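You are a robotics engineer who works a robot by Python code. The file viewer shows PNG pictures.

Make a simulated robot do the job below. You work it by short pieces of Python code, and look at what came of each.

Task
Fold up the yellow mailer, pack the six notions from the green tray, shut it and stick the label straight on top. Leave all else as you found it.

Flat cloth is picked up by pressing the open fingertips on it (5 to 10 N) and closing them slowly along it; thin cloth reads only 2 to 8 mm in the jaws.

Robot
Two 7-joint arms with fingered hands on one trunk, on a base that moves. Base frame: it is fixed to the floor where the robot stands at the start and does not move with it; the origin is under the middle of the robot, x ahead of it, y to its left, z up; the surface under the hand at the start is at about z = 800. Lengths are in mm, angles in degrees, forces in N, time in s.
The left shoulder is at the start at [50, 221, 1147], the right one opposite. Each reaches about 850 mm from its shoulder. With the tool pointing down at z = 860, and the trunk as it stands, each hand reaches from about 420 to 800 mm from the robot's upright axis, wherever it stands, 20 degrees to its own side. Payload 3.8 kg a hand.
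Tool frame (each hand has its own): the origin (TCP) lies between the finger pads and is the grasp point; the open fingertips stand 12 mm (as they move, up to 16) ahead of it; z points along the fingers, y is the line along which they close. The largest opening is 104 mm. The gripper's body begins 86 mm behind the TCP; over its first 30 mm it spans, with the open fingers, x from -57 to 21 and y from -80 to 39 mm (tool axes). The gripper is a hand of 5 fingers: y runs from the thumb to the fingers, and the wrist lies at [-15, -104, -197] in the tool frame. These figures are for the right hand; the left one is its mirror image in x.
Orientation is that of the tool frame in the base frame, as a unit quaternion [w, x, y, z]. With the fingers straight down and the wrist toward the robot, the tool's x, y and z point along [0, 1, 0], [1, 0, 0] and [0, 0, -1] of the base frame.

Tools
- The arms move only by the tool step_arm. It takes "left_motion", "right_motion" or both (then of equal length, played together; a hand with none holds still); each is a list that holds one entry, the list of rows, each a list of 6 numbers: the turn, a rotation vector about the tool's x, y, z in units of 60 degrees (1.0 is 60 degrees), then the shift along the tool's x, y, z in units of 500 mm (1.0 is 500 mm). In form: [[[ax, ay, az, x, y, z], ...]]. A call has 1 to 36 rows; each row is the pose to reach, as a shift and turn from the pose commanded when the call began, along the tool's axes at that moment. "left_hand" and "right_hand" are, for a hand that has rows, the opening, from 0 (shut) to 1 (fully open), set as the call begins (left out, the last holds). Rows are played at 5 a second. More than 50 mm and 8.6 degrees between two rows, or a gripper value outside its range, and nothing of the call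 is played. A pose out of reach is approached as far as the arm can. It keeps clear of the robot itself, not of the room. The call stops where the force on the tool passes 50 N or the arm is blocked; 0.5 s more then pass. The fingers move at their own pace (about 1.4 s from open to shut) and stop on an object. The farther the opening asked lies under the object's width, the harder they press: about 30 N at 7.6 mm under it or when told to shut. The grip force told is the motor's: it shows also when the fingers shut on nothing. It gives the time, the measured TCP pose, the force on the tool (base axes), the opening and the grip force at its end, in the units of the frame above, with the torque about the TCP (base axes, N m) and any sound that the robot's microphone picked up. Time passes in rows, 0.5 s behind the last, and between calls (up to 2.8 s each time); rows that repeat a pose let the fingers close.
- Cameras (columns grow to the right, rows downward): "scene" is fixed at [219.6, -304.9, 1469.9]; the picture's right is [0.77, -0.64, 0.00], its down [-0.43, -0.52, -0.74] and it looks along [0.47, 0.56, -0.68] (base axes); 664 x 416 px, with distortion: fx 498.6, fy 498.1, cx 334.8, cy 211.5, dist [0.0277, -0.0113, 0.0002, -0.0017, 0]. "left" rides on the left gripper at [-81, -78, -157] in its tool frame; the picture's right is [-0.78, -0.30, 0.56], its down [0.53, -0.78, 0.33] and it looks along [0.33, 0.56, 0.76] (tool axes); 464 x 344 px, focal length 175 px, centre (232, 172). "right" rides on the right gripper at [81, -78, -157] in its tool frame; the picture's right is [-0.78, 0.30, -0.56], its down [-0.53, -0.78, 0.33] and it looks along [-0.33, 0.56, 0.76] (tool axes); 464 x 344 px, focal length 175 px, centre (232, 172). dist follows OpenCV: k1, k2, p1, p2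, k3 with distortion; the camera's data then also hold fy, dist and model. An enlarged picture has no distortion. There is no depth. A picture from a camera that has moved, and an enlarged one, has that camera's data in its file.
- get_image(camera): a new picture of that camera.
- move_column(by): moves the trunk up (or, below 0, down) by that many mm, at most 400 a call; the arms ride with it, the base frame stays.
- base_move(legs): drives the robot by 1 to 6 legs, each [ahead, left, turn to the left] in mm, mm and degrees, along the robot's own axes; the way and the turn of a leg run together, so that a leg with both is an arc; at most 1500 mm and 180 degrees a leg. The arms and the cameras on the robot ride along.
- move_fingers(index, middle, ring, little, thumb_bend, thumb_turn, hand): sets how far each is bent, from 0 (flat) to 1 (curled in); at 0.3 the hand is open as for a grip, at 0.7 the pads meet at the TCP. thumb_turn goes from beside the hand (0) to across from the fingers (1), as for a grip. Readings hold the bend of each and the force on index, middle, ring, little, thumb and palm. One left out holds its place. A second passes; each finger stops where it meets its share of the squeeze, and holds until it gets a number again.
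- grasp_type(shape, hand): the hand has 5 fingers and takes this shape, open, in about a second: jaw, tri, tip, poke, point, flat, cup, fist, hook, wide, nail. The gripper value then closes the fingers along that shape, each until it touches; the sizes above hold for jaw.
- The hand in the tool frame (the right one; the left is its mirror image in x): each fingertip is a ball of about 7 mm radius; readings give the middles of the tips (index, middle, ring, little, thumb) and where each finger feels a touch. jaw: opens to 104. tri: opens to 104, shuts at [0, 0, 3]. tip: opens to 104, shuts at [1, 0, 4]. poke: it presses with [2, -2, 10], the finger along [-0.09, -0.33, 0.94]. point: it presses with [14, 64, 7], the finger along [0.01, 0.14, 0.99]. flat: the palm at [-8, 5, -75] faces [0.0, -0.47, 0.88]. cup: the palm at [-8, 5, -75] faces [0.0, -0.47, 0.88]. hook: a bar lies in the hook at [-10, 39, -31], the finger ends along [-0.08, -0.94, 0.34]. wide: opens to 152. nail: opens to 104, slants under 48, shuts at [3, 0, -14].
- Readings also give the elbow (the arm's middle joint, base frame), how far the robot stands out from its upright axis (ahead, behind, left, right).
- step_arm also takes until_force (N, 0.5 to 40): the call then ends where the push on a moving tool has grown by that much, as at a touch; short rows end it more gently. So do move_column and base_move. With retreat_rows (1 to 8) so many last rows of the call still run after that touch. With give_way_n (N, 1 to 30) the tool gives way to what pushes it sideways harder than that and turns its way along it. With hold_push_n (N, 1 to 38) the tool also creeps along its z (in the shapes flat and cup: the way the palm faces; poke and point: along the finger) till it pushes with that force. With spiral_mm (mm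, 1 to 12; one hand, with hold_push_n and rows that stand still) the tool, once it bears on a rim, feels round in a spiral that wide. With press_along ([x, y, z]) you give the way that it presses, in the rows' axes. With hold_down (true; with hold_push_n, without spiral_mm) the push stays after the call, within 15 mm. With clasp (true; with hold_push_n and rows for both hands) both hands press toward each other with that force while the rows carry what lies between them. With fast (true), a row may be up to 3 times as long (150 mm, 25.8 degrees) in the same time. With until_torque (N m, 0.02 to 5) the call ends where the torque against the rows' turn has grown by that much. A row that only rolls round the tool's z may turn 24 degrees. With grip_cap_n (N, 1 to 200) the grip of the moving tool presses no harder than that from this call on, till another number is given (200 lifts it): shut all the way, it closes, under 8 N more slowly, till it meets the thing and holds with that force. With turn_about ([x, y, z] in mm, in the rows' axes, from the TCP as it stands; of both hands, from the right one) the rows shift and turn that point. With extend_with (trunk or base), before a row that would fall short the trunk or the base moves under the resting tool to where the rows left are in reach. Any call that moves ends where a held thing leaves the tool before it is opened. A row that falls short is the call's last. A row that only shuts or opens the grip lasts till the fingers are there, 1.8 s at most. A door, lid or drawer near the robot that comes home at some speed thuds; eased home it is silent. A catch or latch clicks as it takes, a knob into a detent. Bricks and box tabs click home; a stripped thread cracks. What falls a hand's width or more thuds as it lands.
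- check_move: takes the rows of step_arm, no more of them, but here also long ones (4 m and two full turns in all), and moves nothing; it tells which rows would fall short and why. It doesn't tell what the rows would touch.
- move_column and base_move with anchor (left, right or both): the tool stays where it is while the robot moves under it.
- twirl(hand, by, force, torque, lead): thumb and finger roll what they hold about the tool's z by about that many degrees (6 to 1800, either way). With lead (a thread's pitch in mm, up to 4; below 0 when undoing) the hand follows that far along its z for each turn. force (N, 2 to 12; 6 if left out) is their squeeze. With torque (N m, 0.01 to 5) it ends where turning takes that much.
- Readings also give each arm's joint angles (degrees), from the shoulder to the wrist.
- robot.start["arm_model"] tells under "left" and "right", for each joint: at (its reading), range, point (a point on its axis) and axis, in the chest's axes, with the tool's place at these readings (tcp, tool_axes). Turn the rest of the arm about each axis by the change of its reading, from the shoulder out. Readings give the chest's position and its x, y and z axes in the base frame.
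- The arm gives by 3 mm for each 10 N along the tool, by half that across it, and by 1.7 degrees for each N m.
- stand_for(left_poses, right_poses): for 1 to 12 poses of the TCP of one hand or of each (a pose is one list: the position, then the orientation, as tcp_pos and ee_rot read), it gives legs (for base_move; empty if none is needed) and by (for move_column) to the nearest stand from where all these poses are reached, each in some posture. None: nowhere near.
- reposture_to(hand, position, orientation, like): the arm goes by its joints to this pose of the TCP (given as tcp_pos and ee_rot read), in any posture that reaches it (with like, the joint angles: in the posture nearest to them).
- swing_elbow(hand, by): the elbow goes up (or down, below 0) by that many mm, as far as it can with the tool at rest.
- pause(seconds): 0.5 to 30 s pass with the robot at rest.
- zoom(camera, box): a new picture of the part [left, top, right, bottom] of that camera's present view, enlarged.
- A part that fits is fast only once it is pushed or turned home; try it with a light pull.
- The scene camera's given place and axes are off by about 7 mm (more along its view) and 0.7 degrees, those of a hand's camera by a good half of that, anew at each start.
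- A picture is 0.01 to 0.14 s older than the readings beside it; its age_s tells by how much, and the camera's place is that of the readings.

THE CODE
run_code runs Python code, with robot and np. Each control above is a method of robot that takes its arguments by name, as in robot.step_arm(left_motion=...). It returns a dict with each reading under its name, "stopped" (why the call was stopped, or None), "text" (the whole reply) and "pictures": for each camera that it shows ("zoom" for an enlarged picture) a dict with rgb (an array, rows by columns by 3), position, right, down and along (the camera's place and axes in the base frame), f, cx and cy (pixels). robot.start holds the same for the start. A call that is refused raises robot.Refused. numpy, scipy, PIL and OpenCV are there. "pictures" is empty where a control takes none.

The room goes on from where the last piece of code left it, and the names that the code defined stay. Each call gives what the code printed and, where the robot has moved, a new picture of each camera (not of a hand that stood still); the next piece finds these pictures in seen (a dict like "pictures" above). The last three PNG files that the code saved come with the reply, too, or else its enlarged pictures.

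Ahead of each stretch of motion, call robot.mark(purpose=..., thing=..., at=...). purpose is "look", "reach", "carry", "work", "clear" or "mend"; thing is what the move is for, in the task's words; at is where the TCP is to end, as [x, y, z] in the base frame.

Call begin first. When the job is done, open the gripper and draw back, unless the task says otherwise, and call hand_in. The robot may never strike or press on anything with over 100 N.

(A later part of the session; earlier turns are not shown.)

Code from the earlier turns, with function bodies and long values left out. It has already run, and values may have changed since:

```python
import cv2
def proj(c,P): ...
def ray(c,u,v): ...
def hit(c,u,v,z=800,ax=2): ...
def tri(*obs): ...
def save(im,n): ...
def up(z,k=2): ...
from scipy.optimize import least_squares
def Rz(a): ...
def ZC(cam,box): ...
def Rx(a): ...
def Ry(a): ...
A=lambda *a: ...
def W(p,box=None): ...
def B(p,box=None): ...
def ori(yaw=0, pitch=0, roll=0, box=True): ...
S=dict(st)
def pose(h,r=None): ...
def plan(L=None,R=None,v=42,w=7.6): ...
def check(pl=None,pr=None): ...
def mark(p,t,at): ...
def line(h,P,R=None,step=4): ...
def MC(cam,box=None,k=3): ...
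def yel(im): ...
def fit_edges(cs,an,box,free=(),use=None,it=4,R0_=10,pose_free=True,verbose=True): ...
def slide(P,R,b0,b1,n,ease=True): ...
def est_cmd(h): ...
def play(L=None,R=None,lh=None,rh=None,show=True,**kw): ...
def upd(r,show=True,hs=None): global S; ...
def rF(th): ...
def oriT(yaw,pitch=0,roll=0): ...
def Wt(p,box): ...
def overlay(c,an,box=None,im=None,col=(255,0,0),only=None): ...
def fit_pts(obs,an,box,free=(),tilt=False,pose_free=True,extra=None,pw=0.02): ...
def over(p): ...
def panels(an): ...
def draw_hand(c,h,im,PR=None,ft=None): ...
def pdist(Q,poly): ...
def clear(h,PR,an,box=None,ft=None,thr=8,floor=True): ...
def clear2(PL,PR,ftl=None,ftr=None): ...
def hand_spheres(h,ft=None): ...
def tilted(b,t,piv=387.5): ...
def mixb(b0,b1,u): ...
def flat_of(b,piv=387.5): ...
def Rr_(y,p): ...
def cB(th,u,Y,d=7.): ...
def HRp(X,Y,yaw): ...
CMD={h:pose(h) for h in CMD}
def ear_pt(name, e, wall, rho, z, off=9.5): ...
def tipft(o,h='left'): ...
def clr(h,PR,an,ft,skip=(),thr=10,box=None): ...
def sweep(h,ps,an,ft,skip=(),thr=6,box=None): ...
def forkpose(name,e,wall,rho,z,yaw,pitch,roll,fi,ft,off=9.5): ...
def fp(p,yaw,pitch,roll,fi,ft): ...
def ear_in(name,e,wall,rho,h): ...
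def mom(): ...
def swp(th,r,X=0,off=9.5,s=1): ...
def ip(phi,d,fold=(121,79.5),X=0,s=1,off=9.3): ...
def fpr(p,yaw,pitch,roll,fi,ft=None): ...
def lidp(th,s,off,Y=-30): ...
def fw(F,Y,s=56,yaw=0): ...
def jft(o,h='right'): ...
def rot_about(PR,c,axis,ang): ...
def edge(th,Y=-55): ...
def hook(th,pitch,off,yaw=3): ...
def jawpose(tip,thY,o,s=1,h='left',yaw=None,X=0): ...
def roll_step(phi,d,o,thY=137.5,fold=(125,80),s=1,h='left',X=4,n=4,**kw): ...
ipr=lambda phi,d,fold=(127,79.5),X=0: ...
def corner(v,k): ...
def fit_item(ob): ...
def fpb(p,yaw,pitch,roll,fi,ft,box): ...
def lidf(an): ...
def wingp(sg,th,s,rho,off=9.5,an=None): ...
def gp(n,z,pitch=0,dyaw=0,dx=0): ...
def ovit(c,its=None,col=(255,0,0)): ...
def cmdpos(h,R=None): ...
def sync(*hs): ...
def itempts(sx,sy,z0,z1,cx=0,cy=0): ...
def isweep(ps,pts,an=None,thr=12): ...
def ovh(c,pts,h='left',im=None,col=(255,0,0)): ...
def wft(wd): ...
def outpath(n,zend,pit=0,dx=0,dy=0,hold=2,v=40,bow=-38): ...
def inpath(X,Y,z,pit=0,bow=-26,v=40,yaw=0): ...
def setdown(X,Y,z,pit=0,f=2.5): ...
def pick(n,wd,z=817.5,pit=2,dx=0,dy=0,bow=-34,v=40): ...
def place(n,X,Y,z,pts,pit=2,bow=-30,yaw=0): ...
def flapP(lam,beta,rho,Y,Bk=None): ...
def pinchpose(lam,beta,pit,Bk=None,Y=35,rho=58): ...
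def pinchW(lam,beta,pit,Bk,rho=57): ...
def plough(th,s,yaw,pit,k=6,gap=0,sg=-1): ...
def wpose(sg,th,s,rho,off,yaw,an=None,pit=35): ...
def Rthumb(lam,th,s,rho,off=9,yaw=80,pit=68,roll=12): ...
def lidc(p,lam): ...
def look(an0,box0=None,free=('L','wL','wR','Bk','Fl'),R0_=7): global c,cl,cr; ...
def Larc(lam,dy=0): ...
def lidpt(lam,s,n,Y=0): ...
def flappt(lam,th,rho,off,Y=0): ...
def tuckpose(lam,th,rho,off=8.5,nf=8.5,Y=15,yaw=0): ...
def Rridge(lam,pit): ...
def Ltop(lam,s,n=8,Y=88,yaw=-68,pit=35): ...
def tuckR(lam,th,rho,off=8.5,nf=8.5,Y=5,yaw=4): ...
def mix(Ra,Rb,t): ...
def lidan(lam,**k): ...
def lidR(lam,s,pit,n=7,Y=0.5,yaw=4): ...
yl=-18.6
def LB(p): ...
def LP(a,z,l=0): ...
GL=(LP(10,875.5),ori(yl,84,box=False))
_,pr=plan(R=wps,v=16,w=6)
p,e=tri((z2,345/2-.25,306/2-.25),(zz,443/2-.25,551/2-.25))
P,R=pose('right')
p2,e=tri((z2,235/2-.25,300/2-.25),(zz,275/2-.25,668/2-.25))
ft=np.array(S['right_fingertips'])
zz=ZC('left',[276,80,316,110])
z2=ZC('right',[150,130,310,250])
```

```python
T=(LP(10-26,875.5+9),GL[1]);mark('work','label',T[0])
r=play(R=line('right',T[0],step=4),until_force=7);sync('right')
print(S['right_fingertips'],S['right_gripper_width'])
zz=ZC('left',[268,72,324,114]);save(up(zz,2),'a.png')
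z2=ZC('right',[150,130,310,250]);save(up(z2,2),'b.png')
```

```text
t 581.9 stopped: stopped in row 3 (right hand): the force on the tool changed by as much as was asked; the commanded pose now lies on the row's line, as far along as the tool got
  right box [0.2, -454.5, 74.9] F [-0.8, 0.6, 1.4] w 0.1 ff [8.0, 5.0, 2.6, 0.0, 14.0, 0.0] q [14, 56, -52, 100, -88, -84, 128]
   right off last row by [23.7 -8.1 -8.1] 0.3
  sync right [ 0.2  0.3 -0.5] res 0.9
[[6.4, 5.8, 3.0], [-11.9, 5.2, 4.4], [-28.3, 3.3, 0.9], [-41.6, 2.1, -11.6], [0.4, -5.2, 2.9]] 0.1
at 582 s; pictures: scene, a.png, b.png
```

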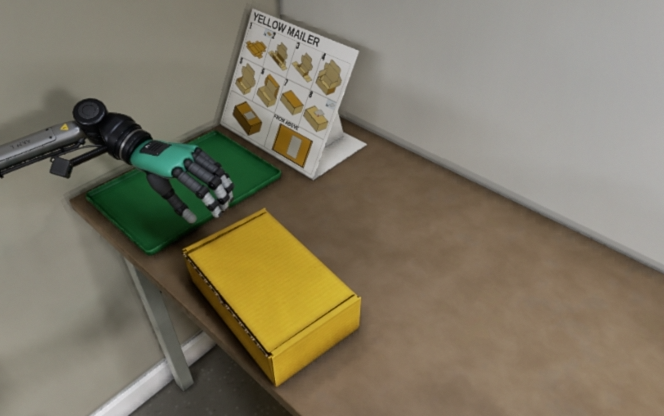

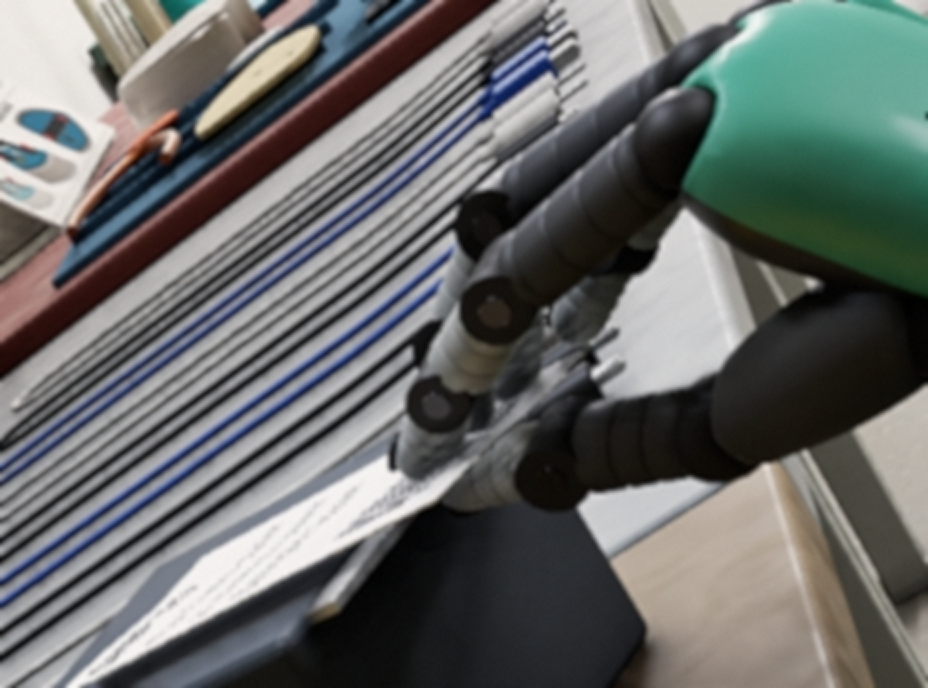

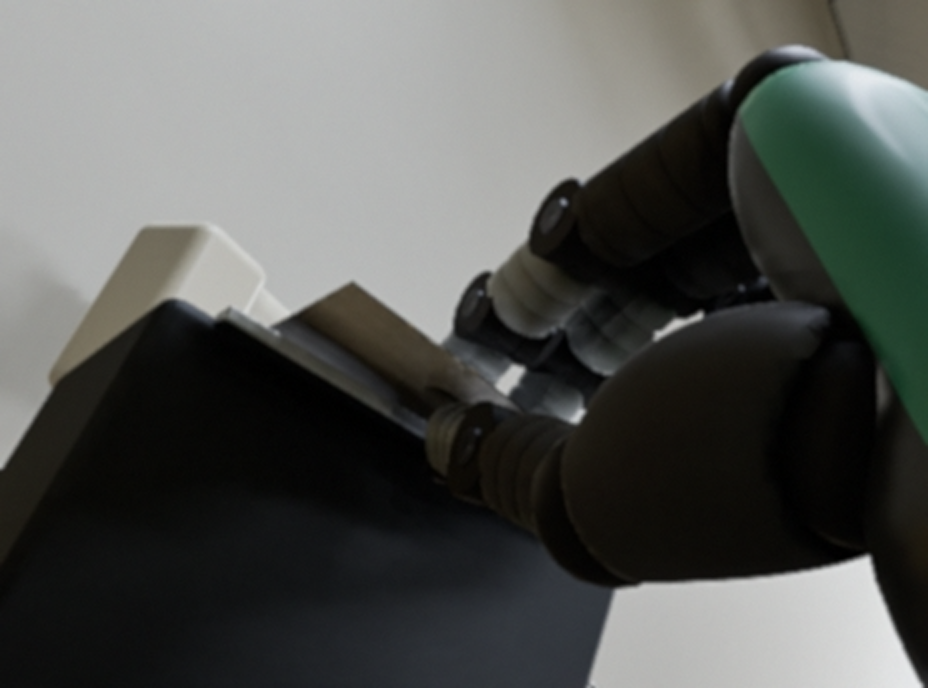

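```python
P0,R0r=CMD['right']
def PL(x,y,z,yaw,pitch,roll=0): return (W(A(x,y,z)),ori(yaw,pitch,roll))
for pit in (65,72,80):
    wps=[(LP(2,895),ori(yl,83,box=False)),(LP(-8,935,25),ori(-15,80,box=False)),(A(440,-100,955),ori(-7,pit+3,box=False)),PL(-48,-20,145,0,pit),PL(-48,-20,107,0,pit)]
    _,pr=plan(R=wps,v=42);print(pit,len(pr),check(pr=pr))
    print([round(np.linalg.norm(P+R@A(-15,-104,-197)-A(-2,-207,1147))) for P,R in pr])
print({k:v for k,v in S.items() if 'stands' in k or 'chest' in k or 'elbow' in k})
print([ (j['range']) for j in robot.start['arm_model']['right']['joints']] if 'joints' in robot.start['arm_model']['right'] else robot.start['arm_model']['right'])
```

```text
65 16 every row is in reach
[420, 391, 372, 357, 343, 334, 329, 333, 348, 369, 394, 417, 434, 442, 446, 462]
72 16 every row is in reach
[420, 391, 374, 363, 354, 348, 348, 353, 367, 387, 411, 433, 449, 457, 461, 478]
80 16 every row is in reach
[420, 391, 376, 370, 366, 366, 371, 379, 392, 411, 433, 454, 469, 476, 482, 499]
{'left_elbow': [53.1, 487.5, 1018.0], 'right_elbow': [54.5, -431.3, 966.3], 'stands out': [573.0, 362.0, 541.0, 527.0], 'chest position': [-48.4, 14.6, 1153.5], 'chest axes': [[0.989, 0.0506, -0.1392], [-0.0511, 0.9987, -0.0001], [0.139, 0.0072, 0.9903]]}
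{'at': [37.24, 10.31, -12.03, 125.24, 9.2, -115.05, 17.39], 'range': [[-66.0, 170.0], [-23.0, 147.0], [-147.0, 147.0], [2.0, 144.0], [-164.0, 164.0], [-115.0, 115.0], [-172.0, 172.0]], 'point': [[39.7, -152.1, 0.2], [39.7, -221.2, 0.2], [91.9, -236.9, -68.4], [237.3, -267.4, -211.8], [298.0, -239.8, -125.5], [367.3, -179.4, 77.7], [406.2, -179.4, 38.8]], 'axis': [[0.0, -1.0, -0.0001], [-0.796, 0.0, -0.6053], [0.5955, -0.179, -0.7831], [0.0599, -0.9622, 0.2655], [0.3106, 0.2708, 0.9112], [0.2108, -0.9543, 0.2117], [0.7081, -0.0002, -0.7061]], 'slides': [False, False, False, False, False, False, False], 'tcp': [498.4, -164.4, -102.9], 'tool_axes': [[0.0002, 1.0, -0.0001], [0.9901, -0.0002, 0.1406], [0.1406, -0.0001, -0.9901]]}
at 582 s; pictures: scene
```

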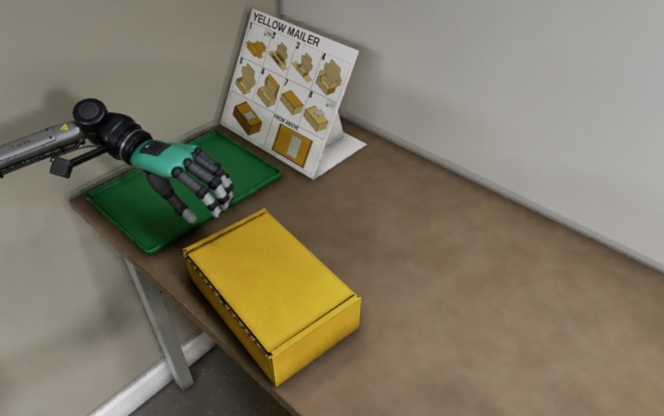

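```python
HV=PL(-50,-20,142,0,74)
wps=[(LP(3,893),ori(yl,83,box=False)),(LP(-6,932,25),ori(-15,81,box=False)),(A(440,-100,950),ori(-7,77,box=False)),HV]
_,pr=plan(R=wps,v=36);print(len(pr),check(pr=pr))
mark('carry','label',HV[0])
r=play(R=pr);sync('right')
print(S['right_fingertips'],S['right_gripper_width'])
c=MC('scene',[160,180,400,400],k=4);cr=MC('right',[120,100,360,320],k=4);cl=MC('left',[180,80,380,300],k=4)
save(c['rgb'],'s.png');save(cr['rgb'],'r.png');save(cl['rgb'],'l.png')
```

```text
15 every row is in reach
t 585.4 stopped: None
  right box [-47.6, -19.6, 140.3] F [-0.5, 0.2, -0.3] w 0.1 ff [7.8, 5.1, 0.0, 0.0, 12.7, 0.0] q [28, 4, -69, 95, -90, -73, 87]
   right off last row by [ 2.4  0.4 -1.7] 0.3
  sync right [-0.3 -0.2  2. ] res 0.7
[[4.9, 5.7, 2.9], [-12.5, 3.9, 3.9], [-27.8, 0.9, -1.1], [-41.6, 2.1, -11.6], [0.2, -4.6, 2.5]] 0.1
at 585 s; pictures: scene, right, s.png, r.png, l.png
```

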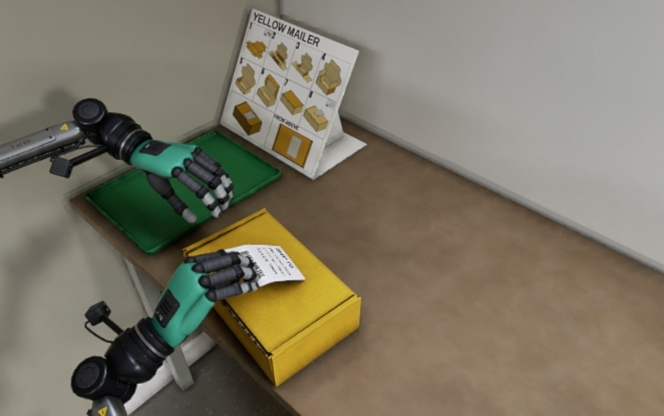

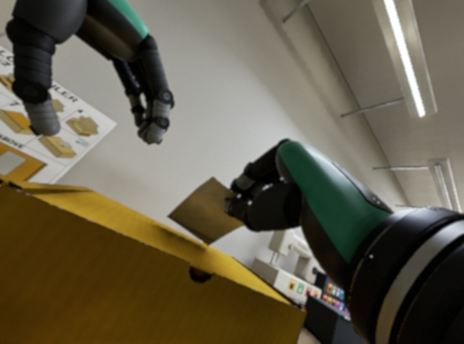

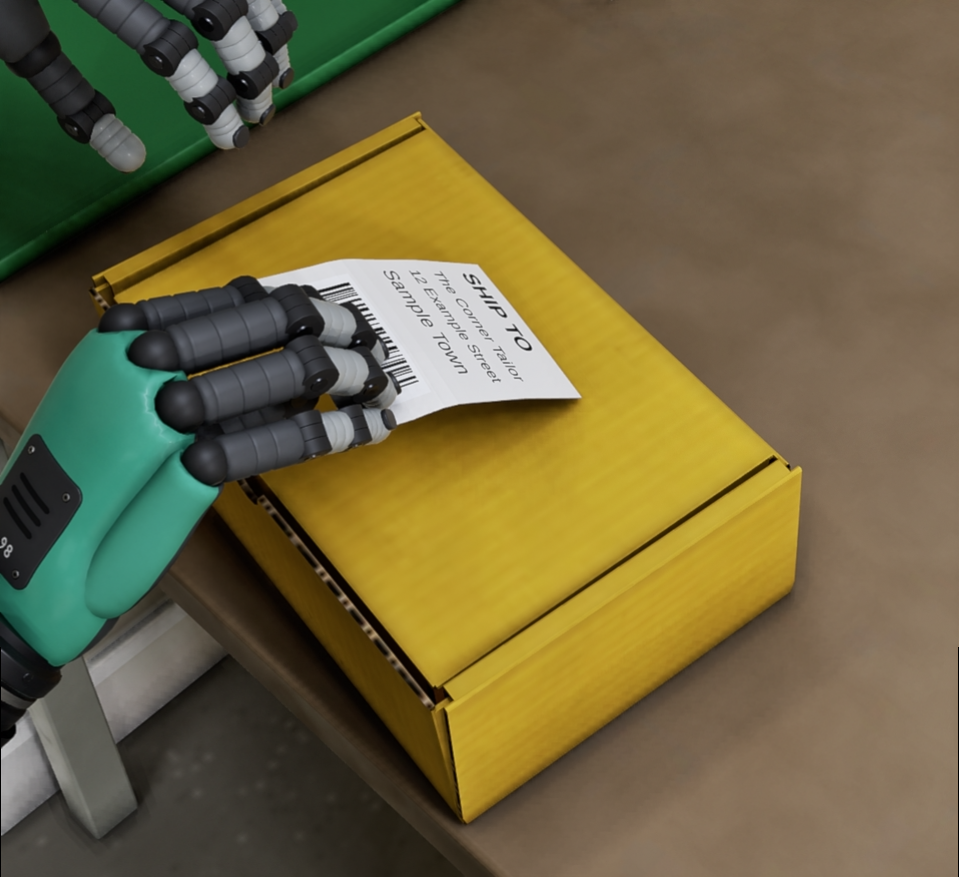

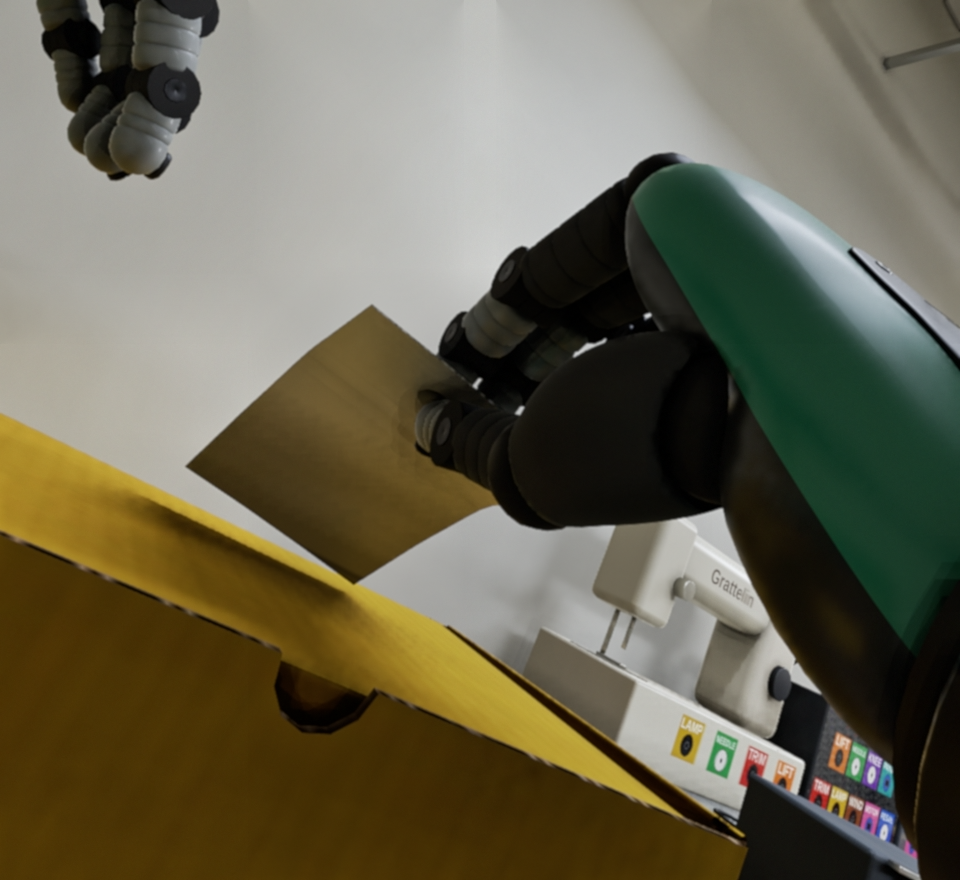

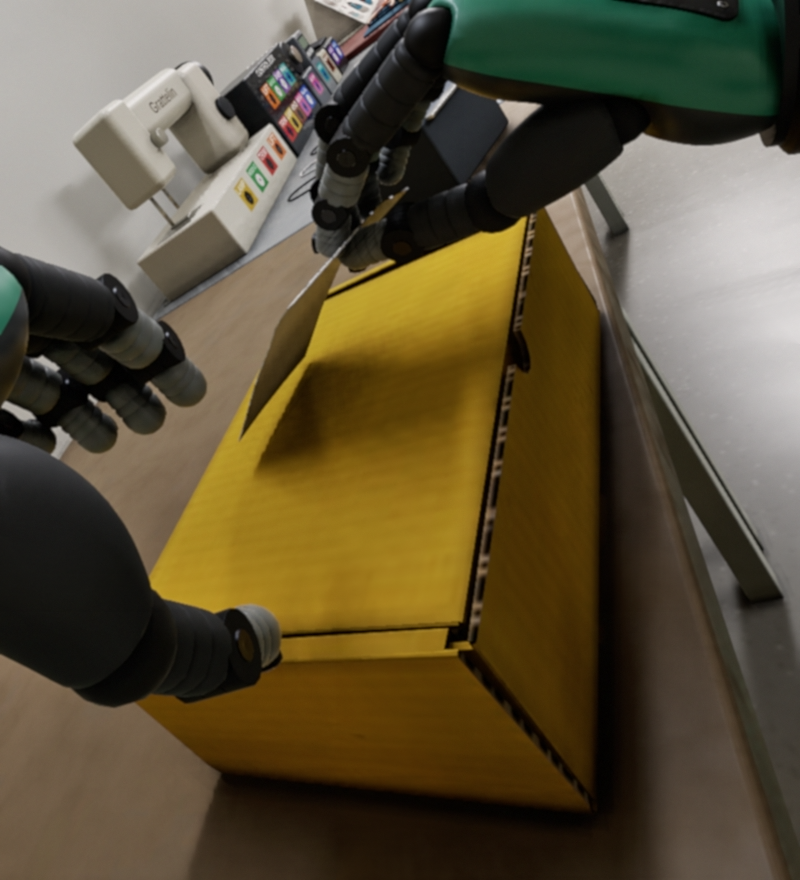

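```python
cF=(c,cr,cl)
def T3(*o):
    p,e=tri(*o);return np.round(B(p),1),e
print('farL',T3((c,477,264),(cr,187,466),(cl,240,440)))
print('farR',T3((c,581,398),(cr,354,583),(cl,305,352)),T3((c,581,398),(cr,354,583)))
print('nearL',T3((cr,372,305),(cl,409,187)))
print('h1L',T3((c,345,259),(cr,306,355)))
zs=ZC('scene',[220,232,320,296]);save(up(zs,2)[:, :],'a.png')
zr=ZC('right',[160,165,260,255]);save(up(zr,2),'b.png')
zl=ZC('left',[225,115,305,205]);save(up(zl,2),'c.png')
print(zs['rgb'].shape,zr['rgb'].shape,zl['rgb'].shape)
```

```text
farL (array([38. , 21.5, 94.4]), [0.7, 0.6, 0.7])
farR (array([ 33.8, -53.5,  84.5]), [1.6, 1.7, 1.7]) (array([ 33.9, -52.8,  83.1]), [1.2, 1.2])
nearL (array([-89.4,  22.8, 153.2]), [10.6, 10.6])
h1L (array([-20.8,  18.7, 138.2]), [0.4, 0.4])
(415, 664, 3) (344, 464, 3) (344, 464, 3)
at 585 s; pictures: a.png, b.png, c.png
```

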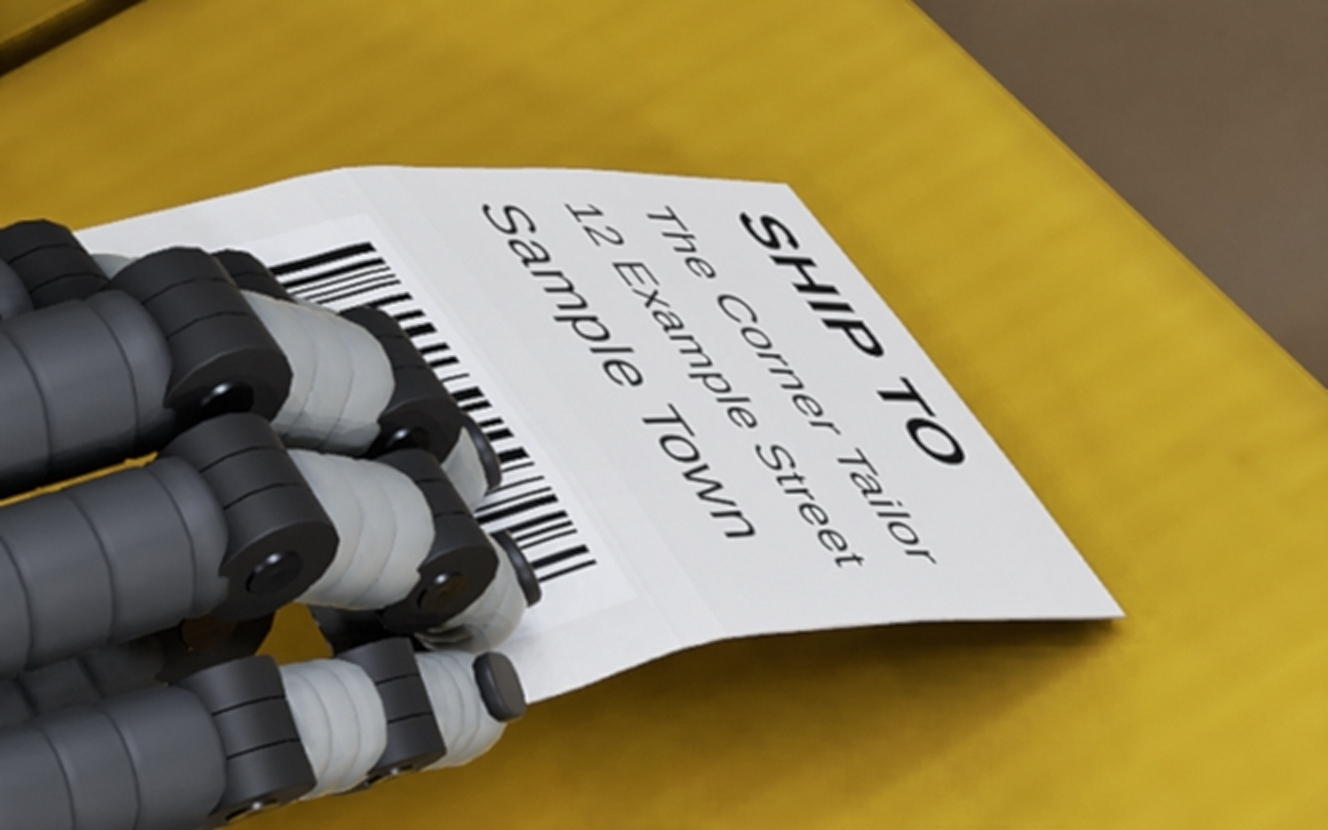

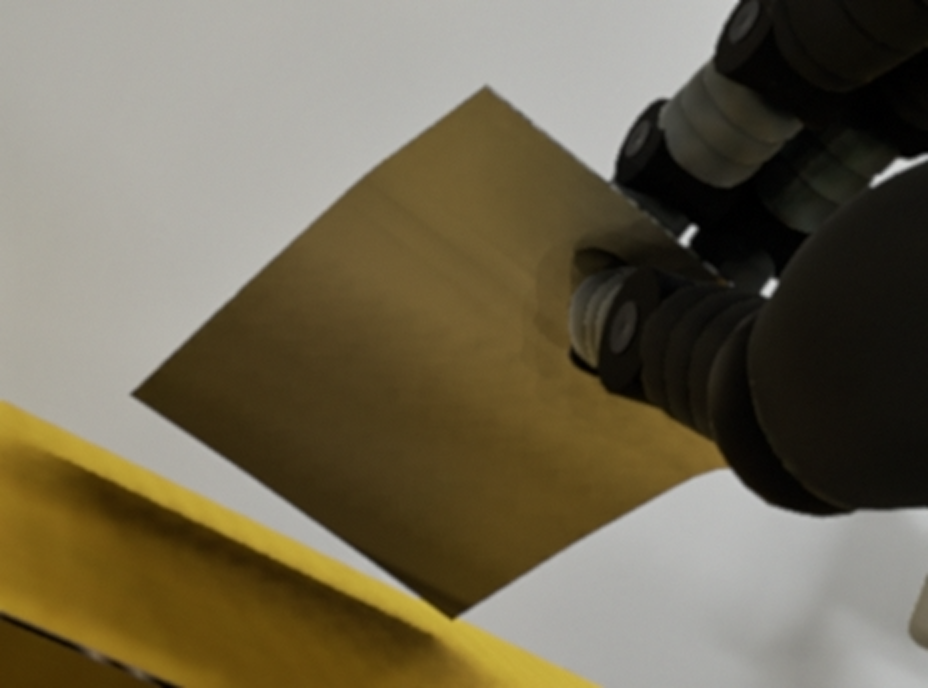

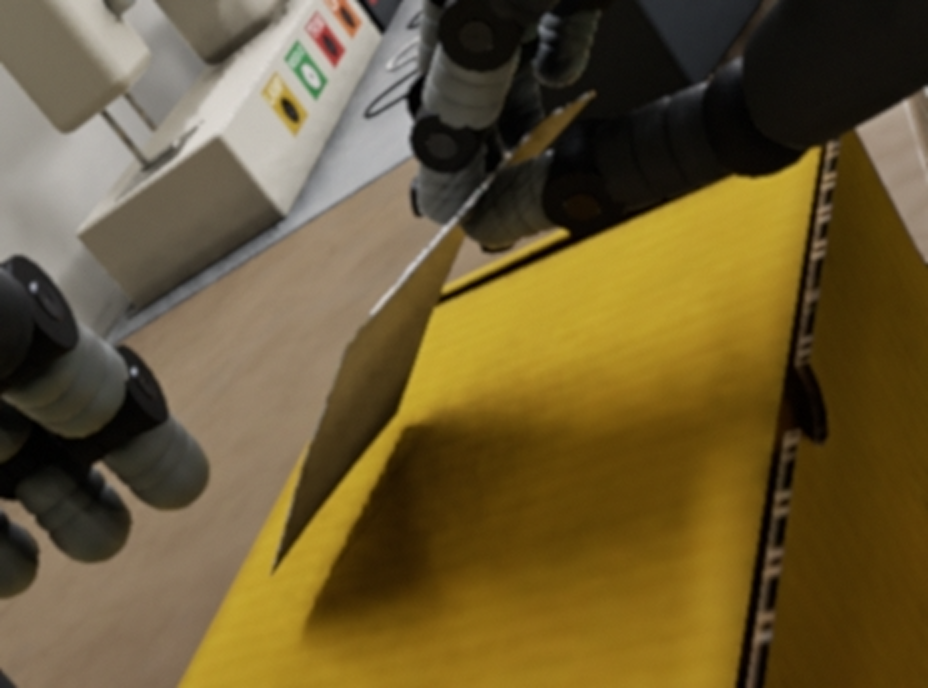

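```python
LW,LL=76.,116.
def labpts(x,LL=LL,LW=LW,s1=None):
    # x: near-edge mid (box frame), yaw, slope, roll, bend1, bend2 ; returns dict of corner points in box frame
    p=np.array(x[:3]);R=Rz(x[3])@Ry(x[4])@Rx(x[5]);out={};s=[LL/3]*3 if s1 is None else [s1,(LL-s1)/2,(LL-s1)/2]
    for i,n in enumerate(('n','h1','h2','f')):
        out[n+'L']=p+R@A(0,LW/2,0);out[n+'R']=p-R@A(0,LW/2,0);out[n]=p.copy()
        if i<3:
            if i>0:R=R@Ry(x[5+i])
            p=p+R@A(s[i],0,0)
    return out
obs=[(zs,'fL',788,184,1),(zs,'fR',1125,616,1),(zs,'h1L',365,166,.4),(zs,'h1R',700,642,.4),
     (zr,'nL',486,87,1),(zr,'fL',133,395,1),(zr,'fR',454,620,1),(zr,'h1L',366,177,.4),(zr,'h1R',700,474,.4),
     (zl,'fL',273,573,1),(zl,'fR',397,413,.6),(zl,'nR',595,92,1),(zl,'h1L',368,320,.3)]
def res(x,obs=obs):
    o=labpts(x,x[8],x[9],x[10]);out=[]
    for c_,n,u,v,w in obs:
        q,d=ray(c_,u/2-.25,v/2-.25);e=W(o[n])-q;out+=list(w*(e-d*(e@d)))
    return np.r_[out,0.1*(x[7]-5),0.2*(x[8]-116),0.2*(x[9]-76),0.1*(x[10]-39)]
s=least_squares(res,[-60,-20,142,0,15,7,15,5,116,76,39]);XL=s.x;print(np.round(XL,1),np.round(np.sqrt(np.mean(s.fun**2)),2))
o=labpts(XL,*XL[8:]);print({k:np.round(v,1).tolist() for k,v in o.items()})
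def drawlab(c_,o,k=2,im=None):
    im=up(c_,k).copy() if im is None else im
    for seq in (('nL','h1L','h2L','fL','fR','h2R','h1R','nR','nL'),('h1L','h1R'),('h2L','h2R')):
        uv=(proj(c_,np.array([W(o[n]) for n in seq]))+.5)*k-.5;cv2.polylines(im,[(uv*16).astype(np.int32)],False,(255,0,0),1,cv2.LINE_AA,4)
    return im
save(drawlab(zs,o),'a.png');save(drawlab(zr,o),'b.png');save(drawlab(zl,o),'c.png')
print(B(S['right_tcp_pos']))
```

```text
[-60.2 -18.2 145.1  -0.7  18.6   9.3  15.5   5.4 112.9  75.1  38.7] 0.58
{'nL': [-57.8, 18.9, 150.9], 'nR': [-62.5, -55.2, 139.4], 'n': [-60.2, -18.2, 145.1], 'h1L': [-21.1, 18.4, 138.5], 'h1R': [-25.8, -55.7, 127.1], 'h1': [-23.4, -18.6, 132.8], 'h2L': [9.7, 19.6, 117.9], 'h2R': [5.0, -54.4, 106.4], 'h2': [7.4, -17.4, 112.2], 'fL': [38.5, 21.4, 94.5], 'fR': [33.8, -52.6, 83.1], 'f': [36.1, -15.6, 88.8]}
[-47.59954059 -19.58390093 140.3       ]
at 585 s; pictures: a.png, b.png, c.png
```

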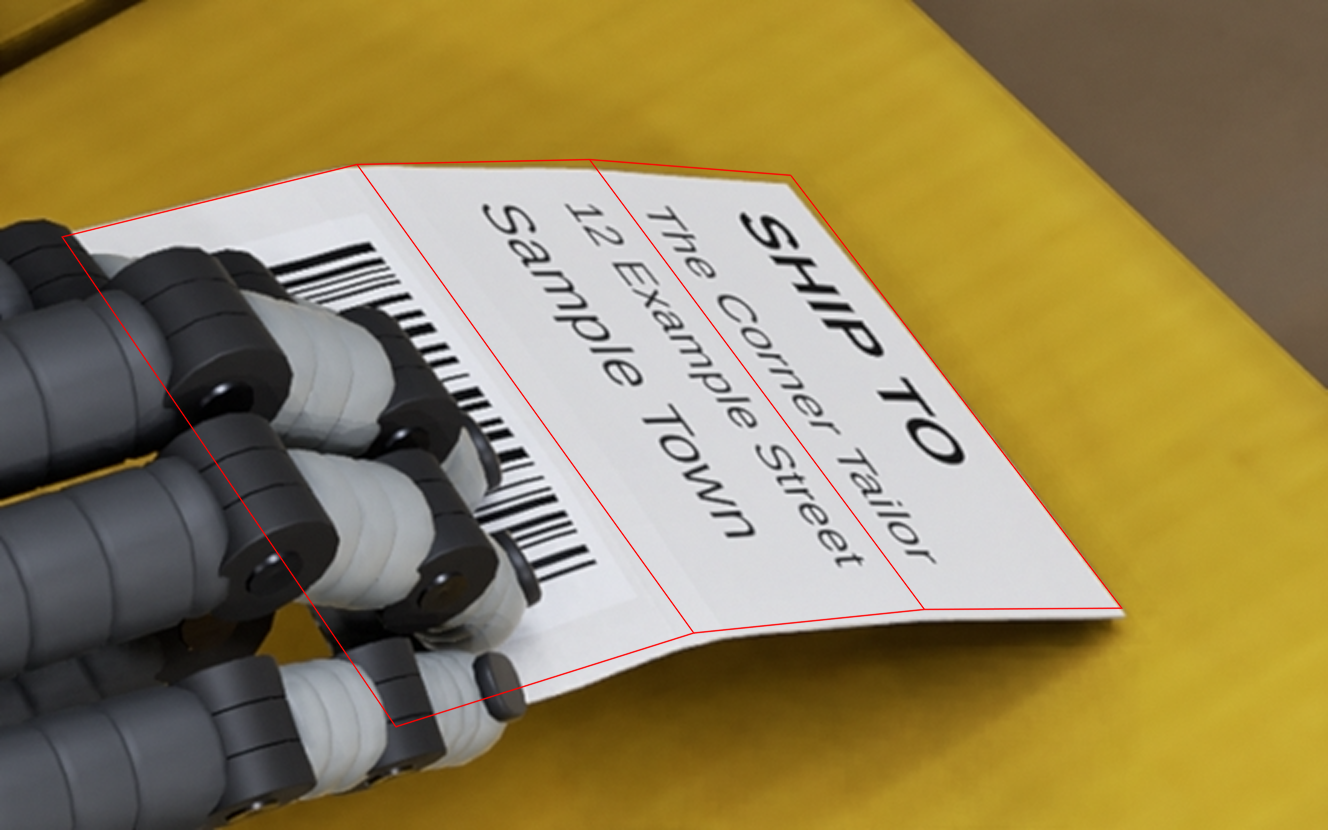

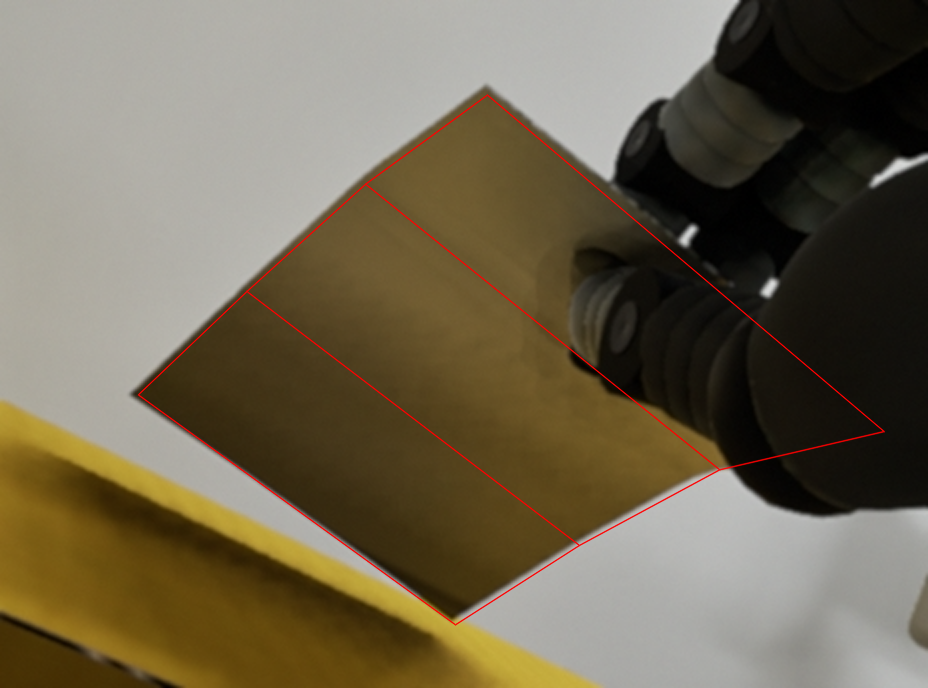

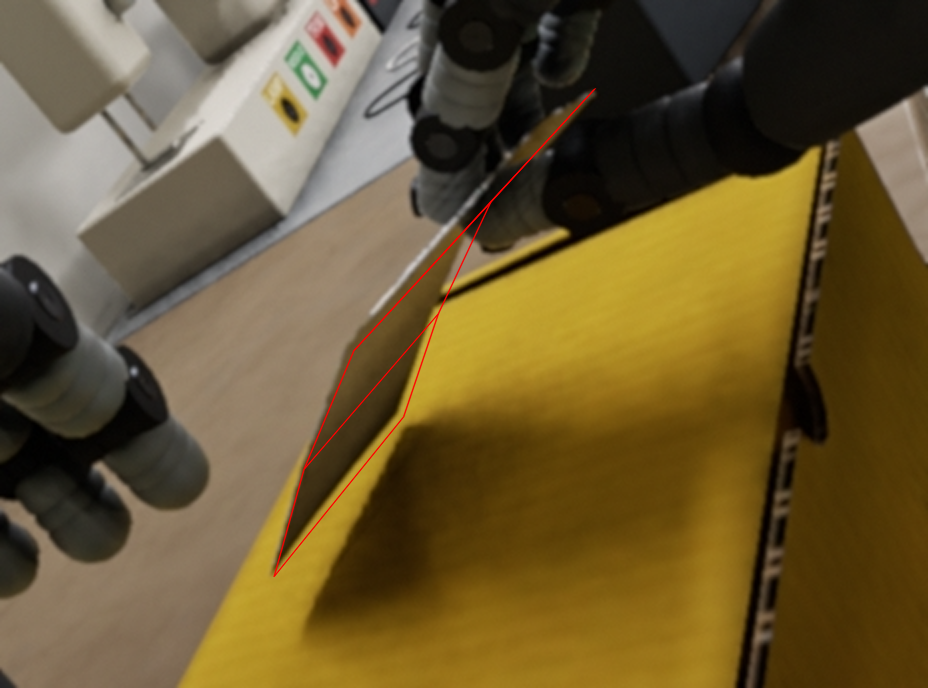

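```python
c4=cF[0]
for n,uv in dict(RB=(801,470),RF=(448,703),LB_=(418,113),LF=(93,279)).items(): print(n,np.round(B(hit(c4,*uv,z=801.7+81)),1))
for n,uv in dict(lidFR=(437,687),lidBR=(776,457),lidBL=(425,127)).items(): print(n,np.round(B(hit(c4,*uv,z=801.7+79.5)),1))
for n,uv in dict(botRF=(466,822),botRB=(795,588)).items(): print(n,np.round(B(hit(c4,*uv,z=800.5)),1))
print('tri LF',T3((c4,93,279),(cF[2],467,652)))
an,bx=look(lidan(91,Fl=90),free=('L',));print(bx,{k:round(float(v),1) for k,v in an.items()})
```

```text
RB [  77.  -132.9   81. ]
RF [ -81.3 -130.2   81. ]
LB_ [ 77.2 125.1  81. ]
LF [-82.8 124.7  81. ]
lidFR [ -80.2 -121.9   79.5]
lidBR [  74.6 -121.5   79.5]
lidBL [ 75.2 116.8  79.5]
botRF [ -80.7 -129.6   -1.2]
botRB [  80.3 -130.6   -1.2]
tri LF (array([-82.5, 125.8,  80. ]), [0.0, 0.0])
box [478.11 145.8   -2.04] {'L': np.float64(88.8)} n 505 med 0.66
{'p': array([478.11041992, 145.79599122, 801.7       ]), 'a': np.float64(-2.0378949322676525)} {'F': 90.3, 'Bk': 91.5, 'L': 88.8, 'Fl': 90.0, 'eFL': 90.0, 'eFR': 90.0, 'eBL': 90.0, 'eBR': 90.0, 'wL': 91.0, 'wR': 91.0, 'sL': 89.5, 'tL': 100.0, 'iL': 81.0, 'sR': 89.5, 'tR': 100.0, 'iR': 81.0}
at 585 s; pictures: s.png, r.png, l.png
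```

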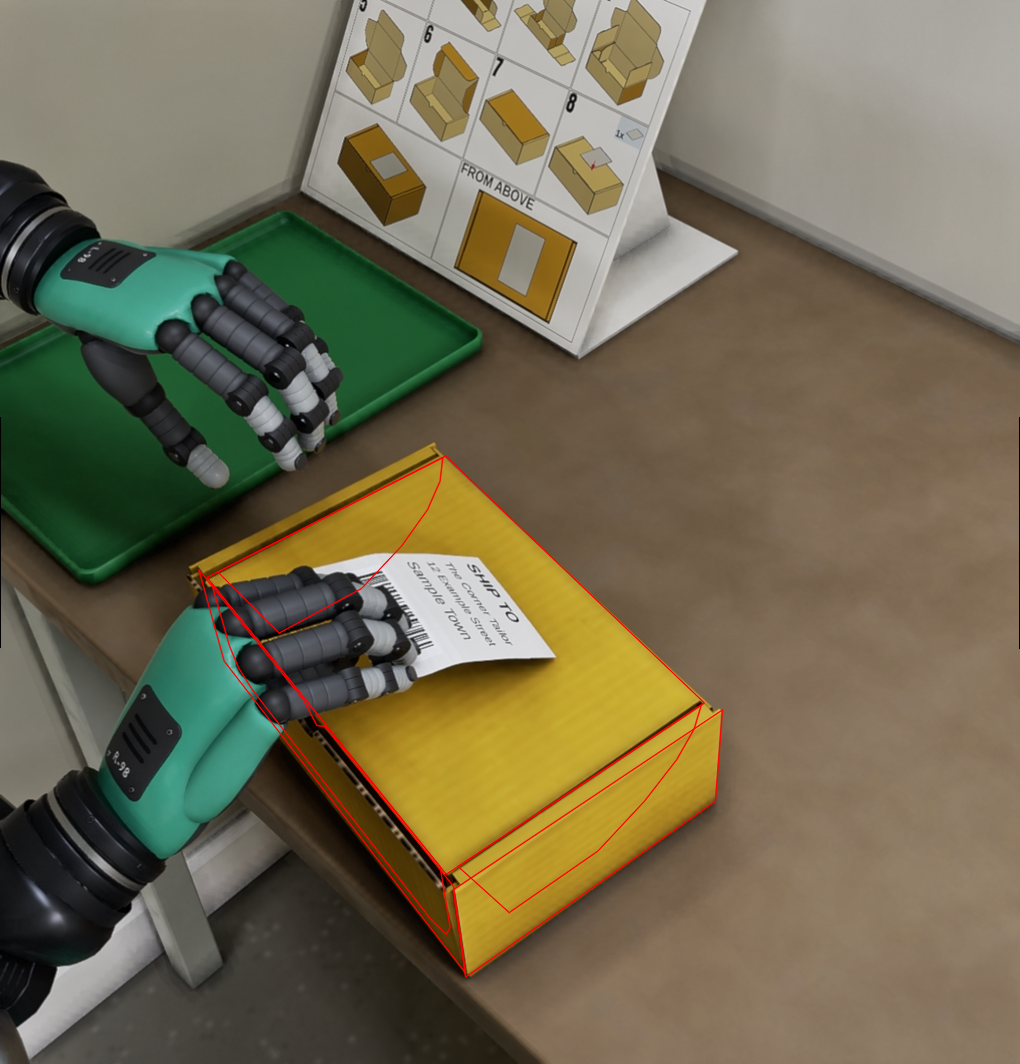

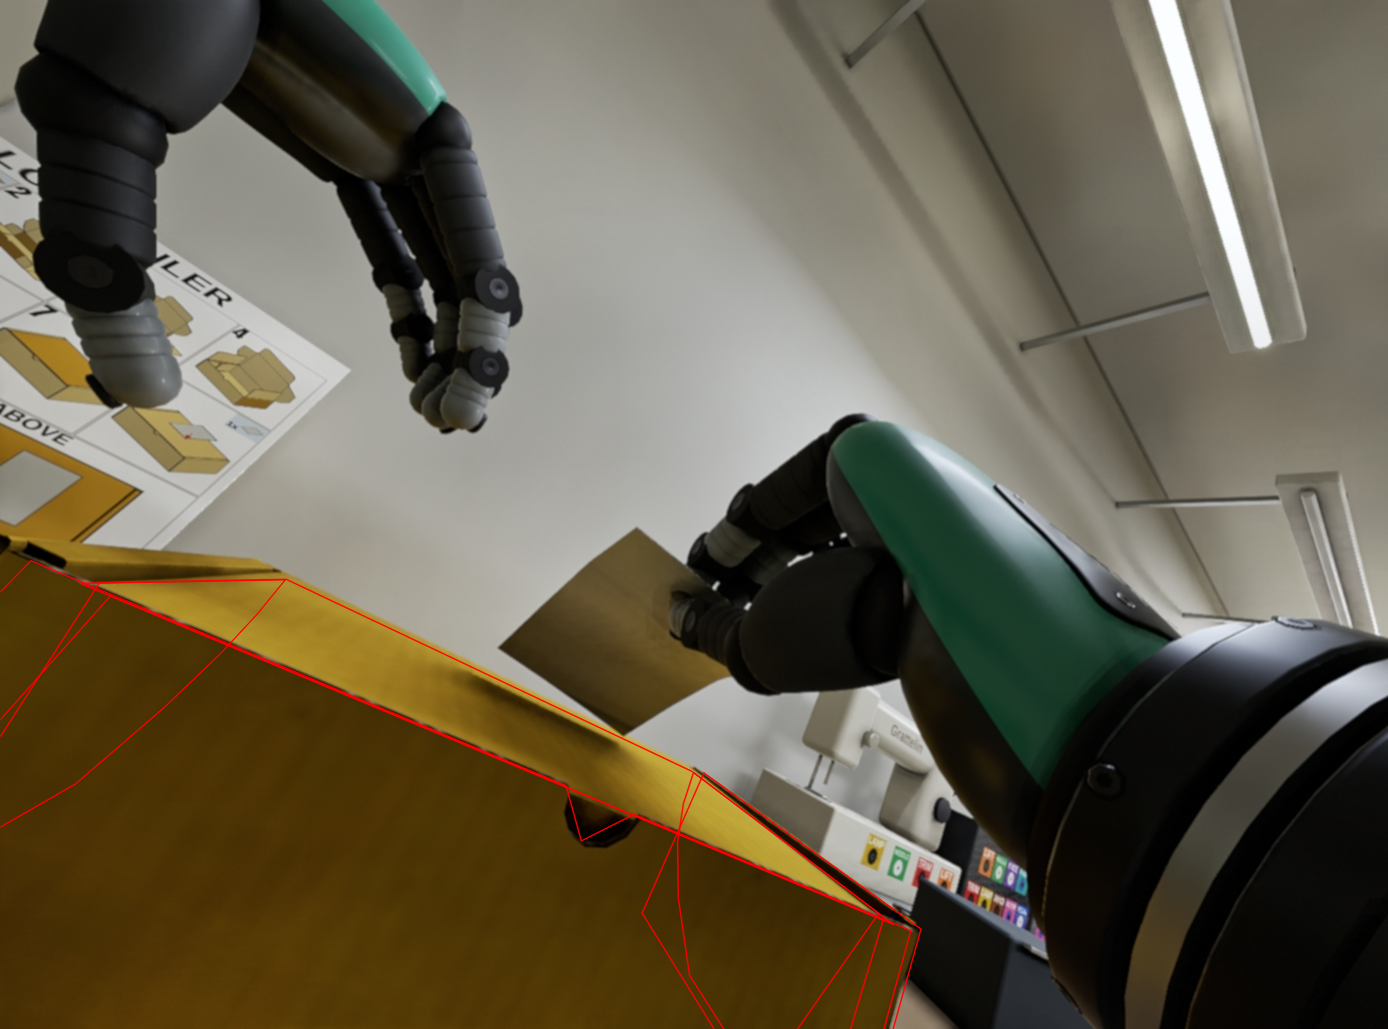

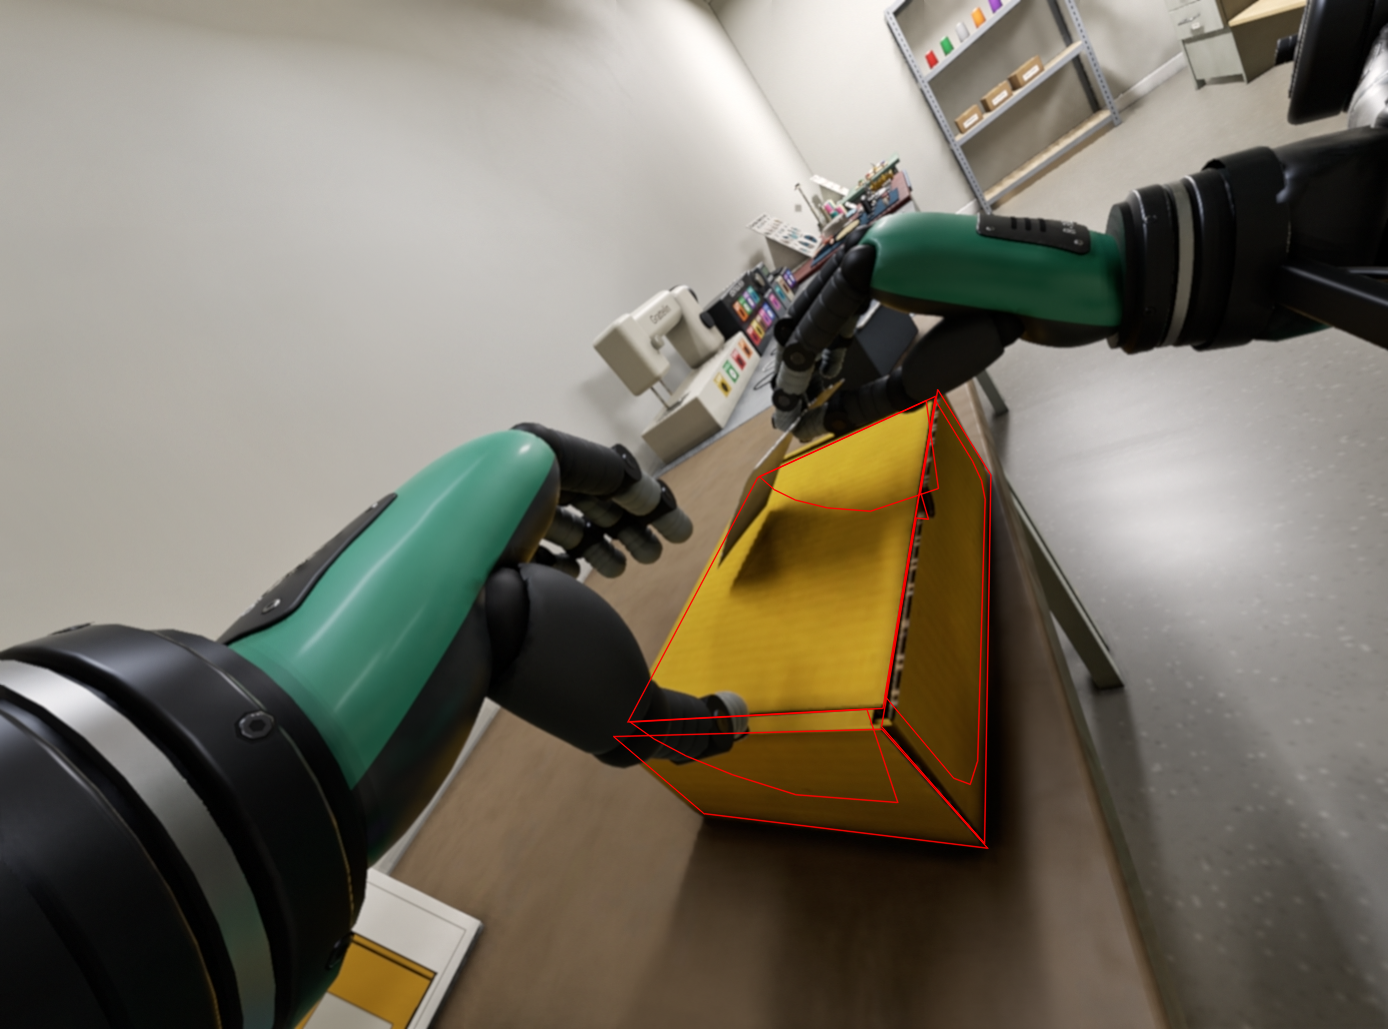

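```python
oW={k:W(v) for k,v in o.items()}
BOX=dict(p=A(477.3,145.8,801.7),a=-1.65)
Pm,Rm=pose('right')
hy=oW['h1L']-oW['h1R'];hy/=np.linalg.norm(hy);hx=oW['h1']-oW['n'];hx/=np.linalg.norm(hx)
RL=Rm.T@np.c_[hx,hy,np.cross(hx,hy)];NL=Rm.T@(oW['n']-Pm)   # label strip 1 in the tool frame
print(np.round(RL,3),np.round(NL,1))
prof=[]
for uv in ((352,270),(400,262),(450,243),(505,228),(545,208),(600,172),(630,140),(700,140)):
    q,d=ray(cF[2],*uv);n=Rm[:,0];t=((Pm-q)@n)/(d@n);prof.append(Rm.T@(q+t*d-Pm))
prof=np.array(prof);print(np.round(prof,1))
def Rpose(h1,s1):  # h1: first hinge mid (box), s1 slope of strip 1
    Rl=Rz(BOX['a'])@Ry(s1);R=Rl@RL.T;n=W(h1)-Rl@A(38,0,0);return n-R@NL,R
for s1,zh in ((5,22),(12,20),(18,16),(18,12),(25,12),(30,8)):
    P,R=Rpose(A(-15,-20,78+zh),s1);print(s1,zh,'tcp',np.round(B(P),1),[tuple(np.round(B(P+R@p)[[0,2]]).astype(int).tolist()) for p in prof])
print(S['left_fingertips'],S['left_gripper_width'],np.round(B(S['left_tcp_pos'])))
```

```text
[[-0.006  0.986 -0.165]
 [-0.043  0.165  0.985]
 [ 0.999  0.013  0.041]] [  1.3   1.1 -13.4]
[[  -0.    -6.8   12.1]
 [   0.   -18.    -4.9]
 [   0.   -25.5  -24.7]
 [   0.   -34.7  -42.7]
 [   0.   -38.2  -57.2]
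 [  -0.   -40.3  -77.2]
 [  -0.   -38.1  -89.7]
 [  -0.   -52.1 -102. ]]
5 22 tcp [-39.5 -21.3 101.8] [(-28, 95), (-45, 84), (-65, 78), (-84, 70), (-98, 67), (-118, 66), (-131, 68), (-144, 55)]
12 20 tcp [-39.1 -21.3 102.8] [(-28, 94), (-47, 86), (-68, 82), (-87, 76), (-102, 75), (-122, 76), (-134, 81), (-148, 69)]
18 16 tcp [-38.5 -21.3 101.2] [(-29, 92), (-48, 85), (-69, 84), (-89, 80), (-104, 80), (-123, 84), (-135, 89), (-150, 79)]
18 12 tcp [-38.5 -21.3  97.2] [(-29, 88), (-48, 81), (-69, 80), (-89, 76), (-104, 76), (-123, 80), (-135, 85), (-150, 75)]
25 12 tcp [-37.4 -21.3 100.1] [(-29, 89), (-49, 86), (-70, 86), (-90, 85), (-105, 87), (-124, 93), (-135, 100), (-151, 92)]
30 8 tcp [-36.4 -21.3  98. ] [(-29, 86), (-49, 85), (-70, 87), (-90, 87), (-104, 91), (-123, 99), (-133, 106), (-150, 100)]
[[-6.5, 37.7, 4.2], [10.8, 38.1, 3.5], [26.7, 39.3, -0.3], [42.0, 41.5, -13.7], [0.3, -38.4, 3.6]] 63.4 [-37. 121. 140.]
at 585 s; pictures: none, as the robot has not moved
```

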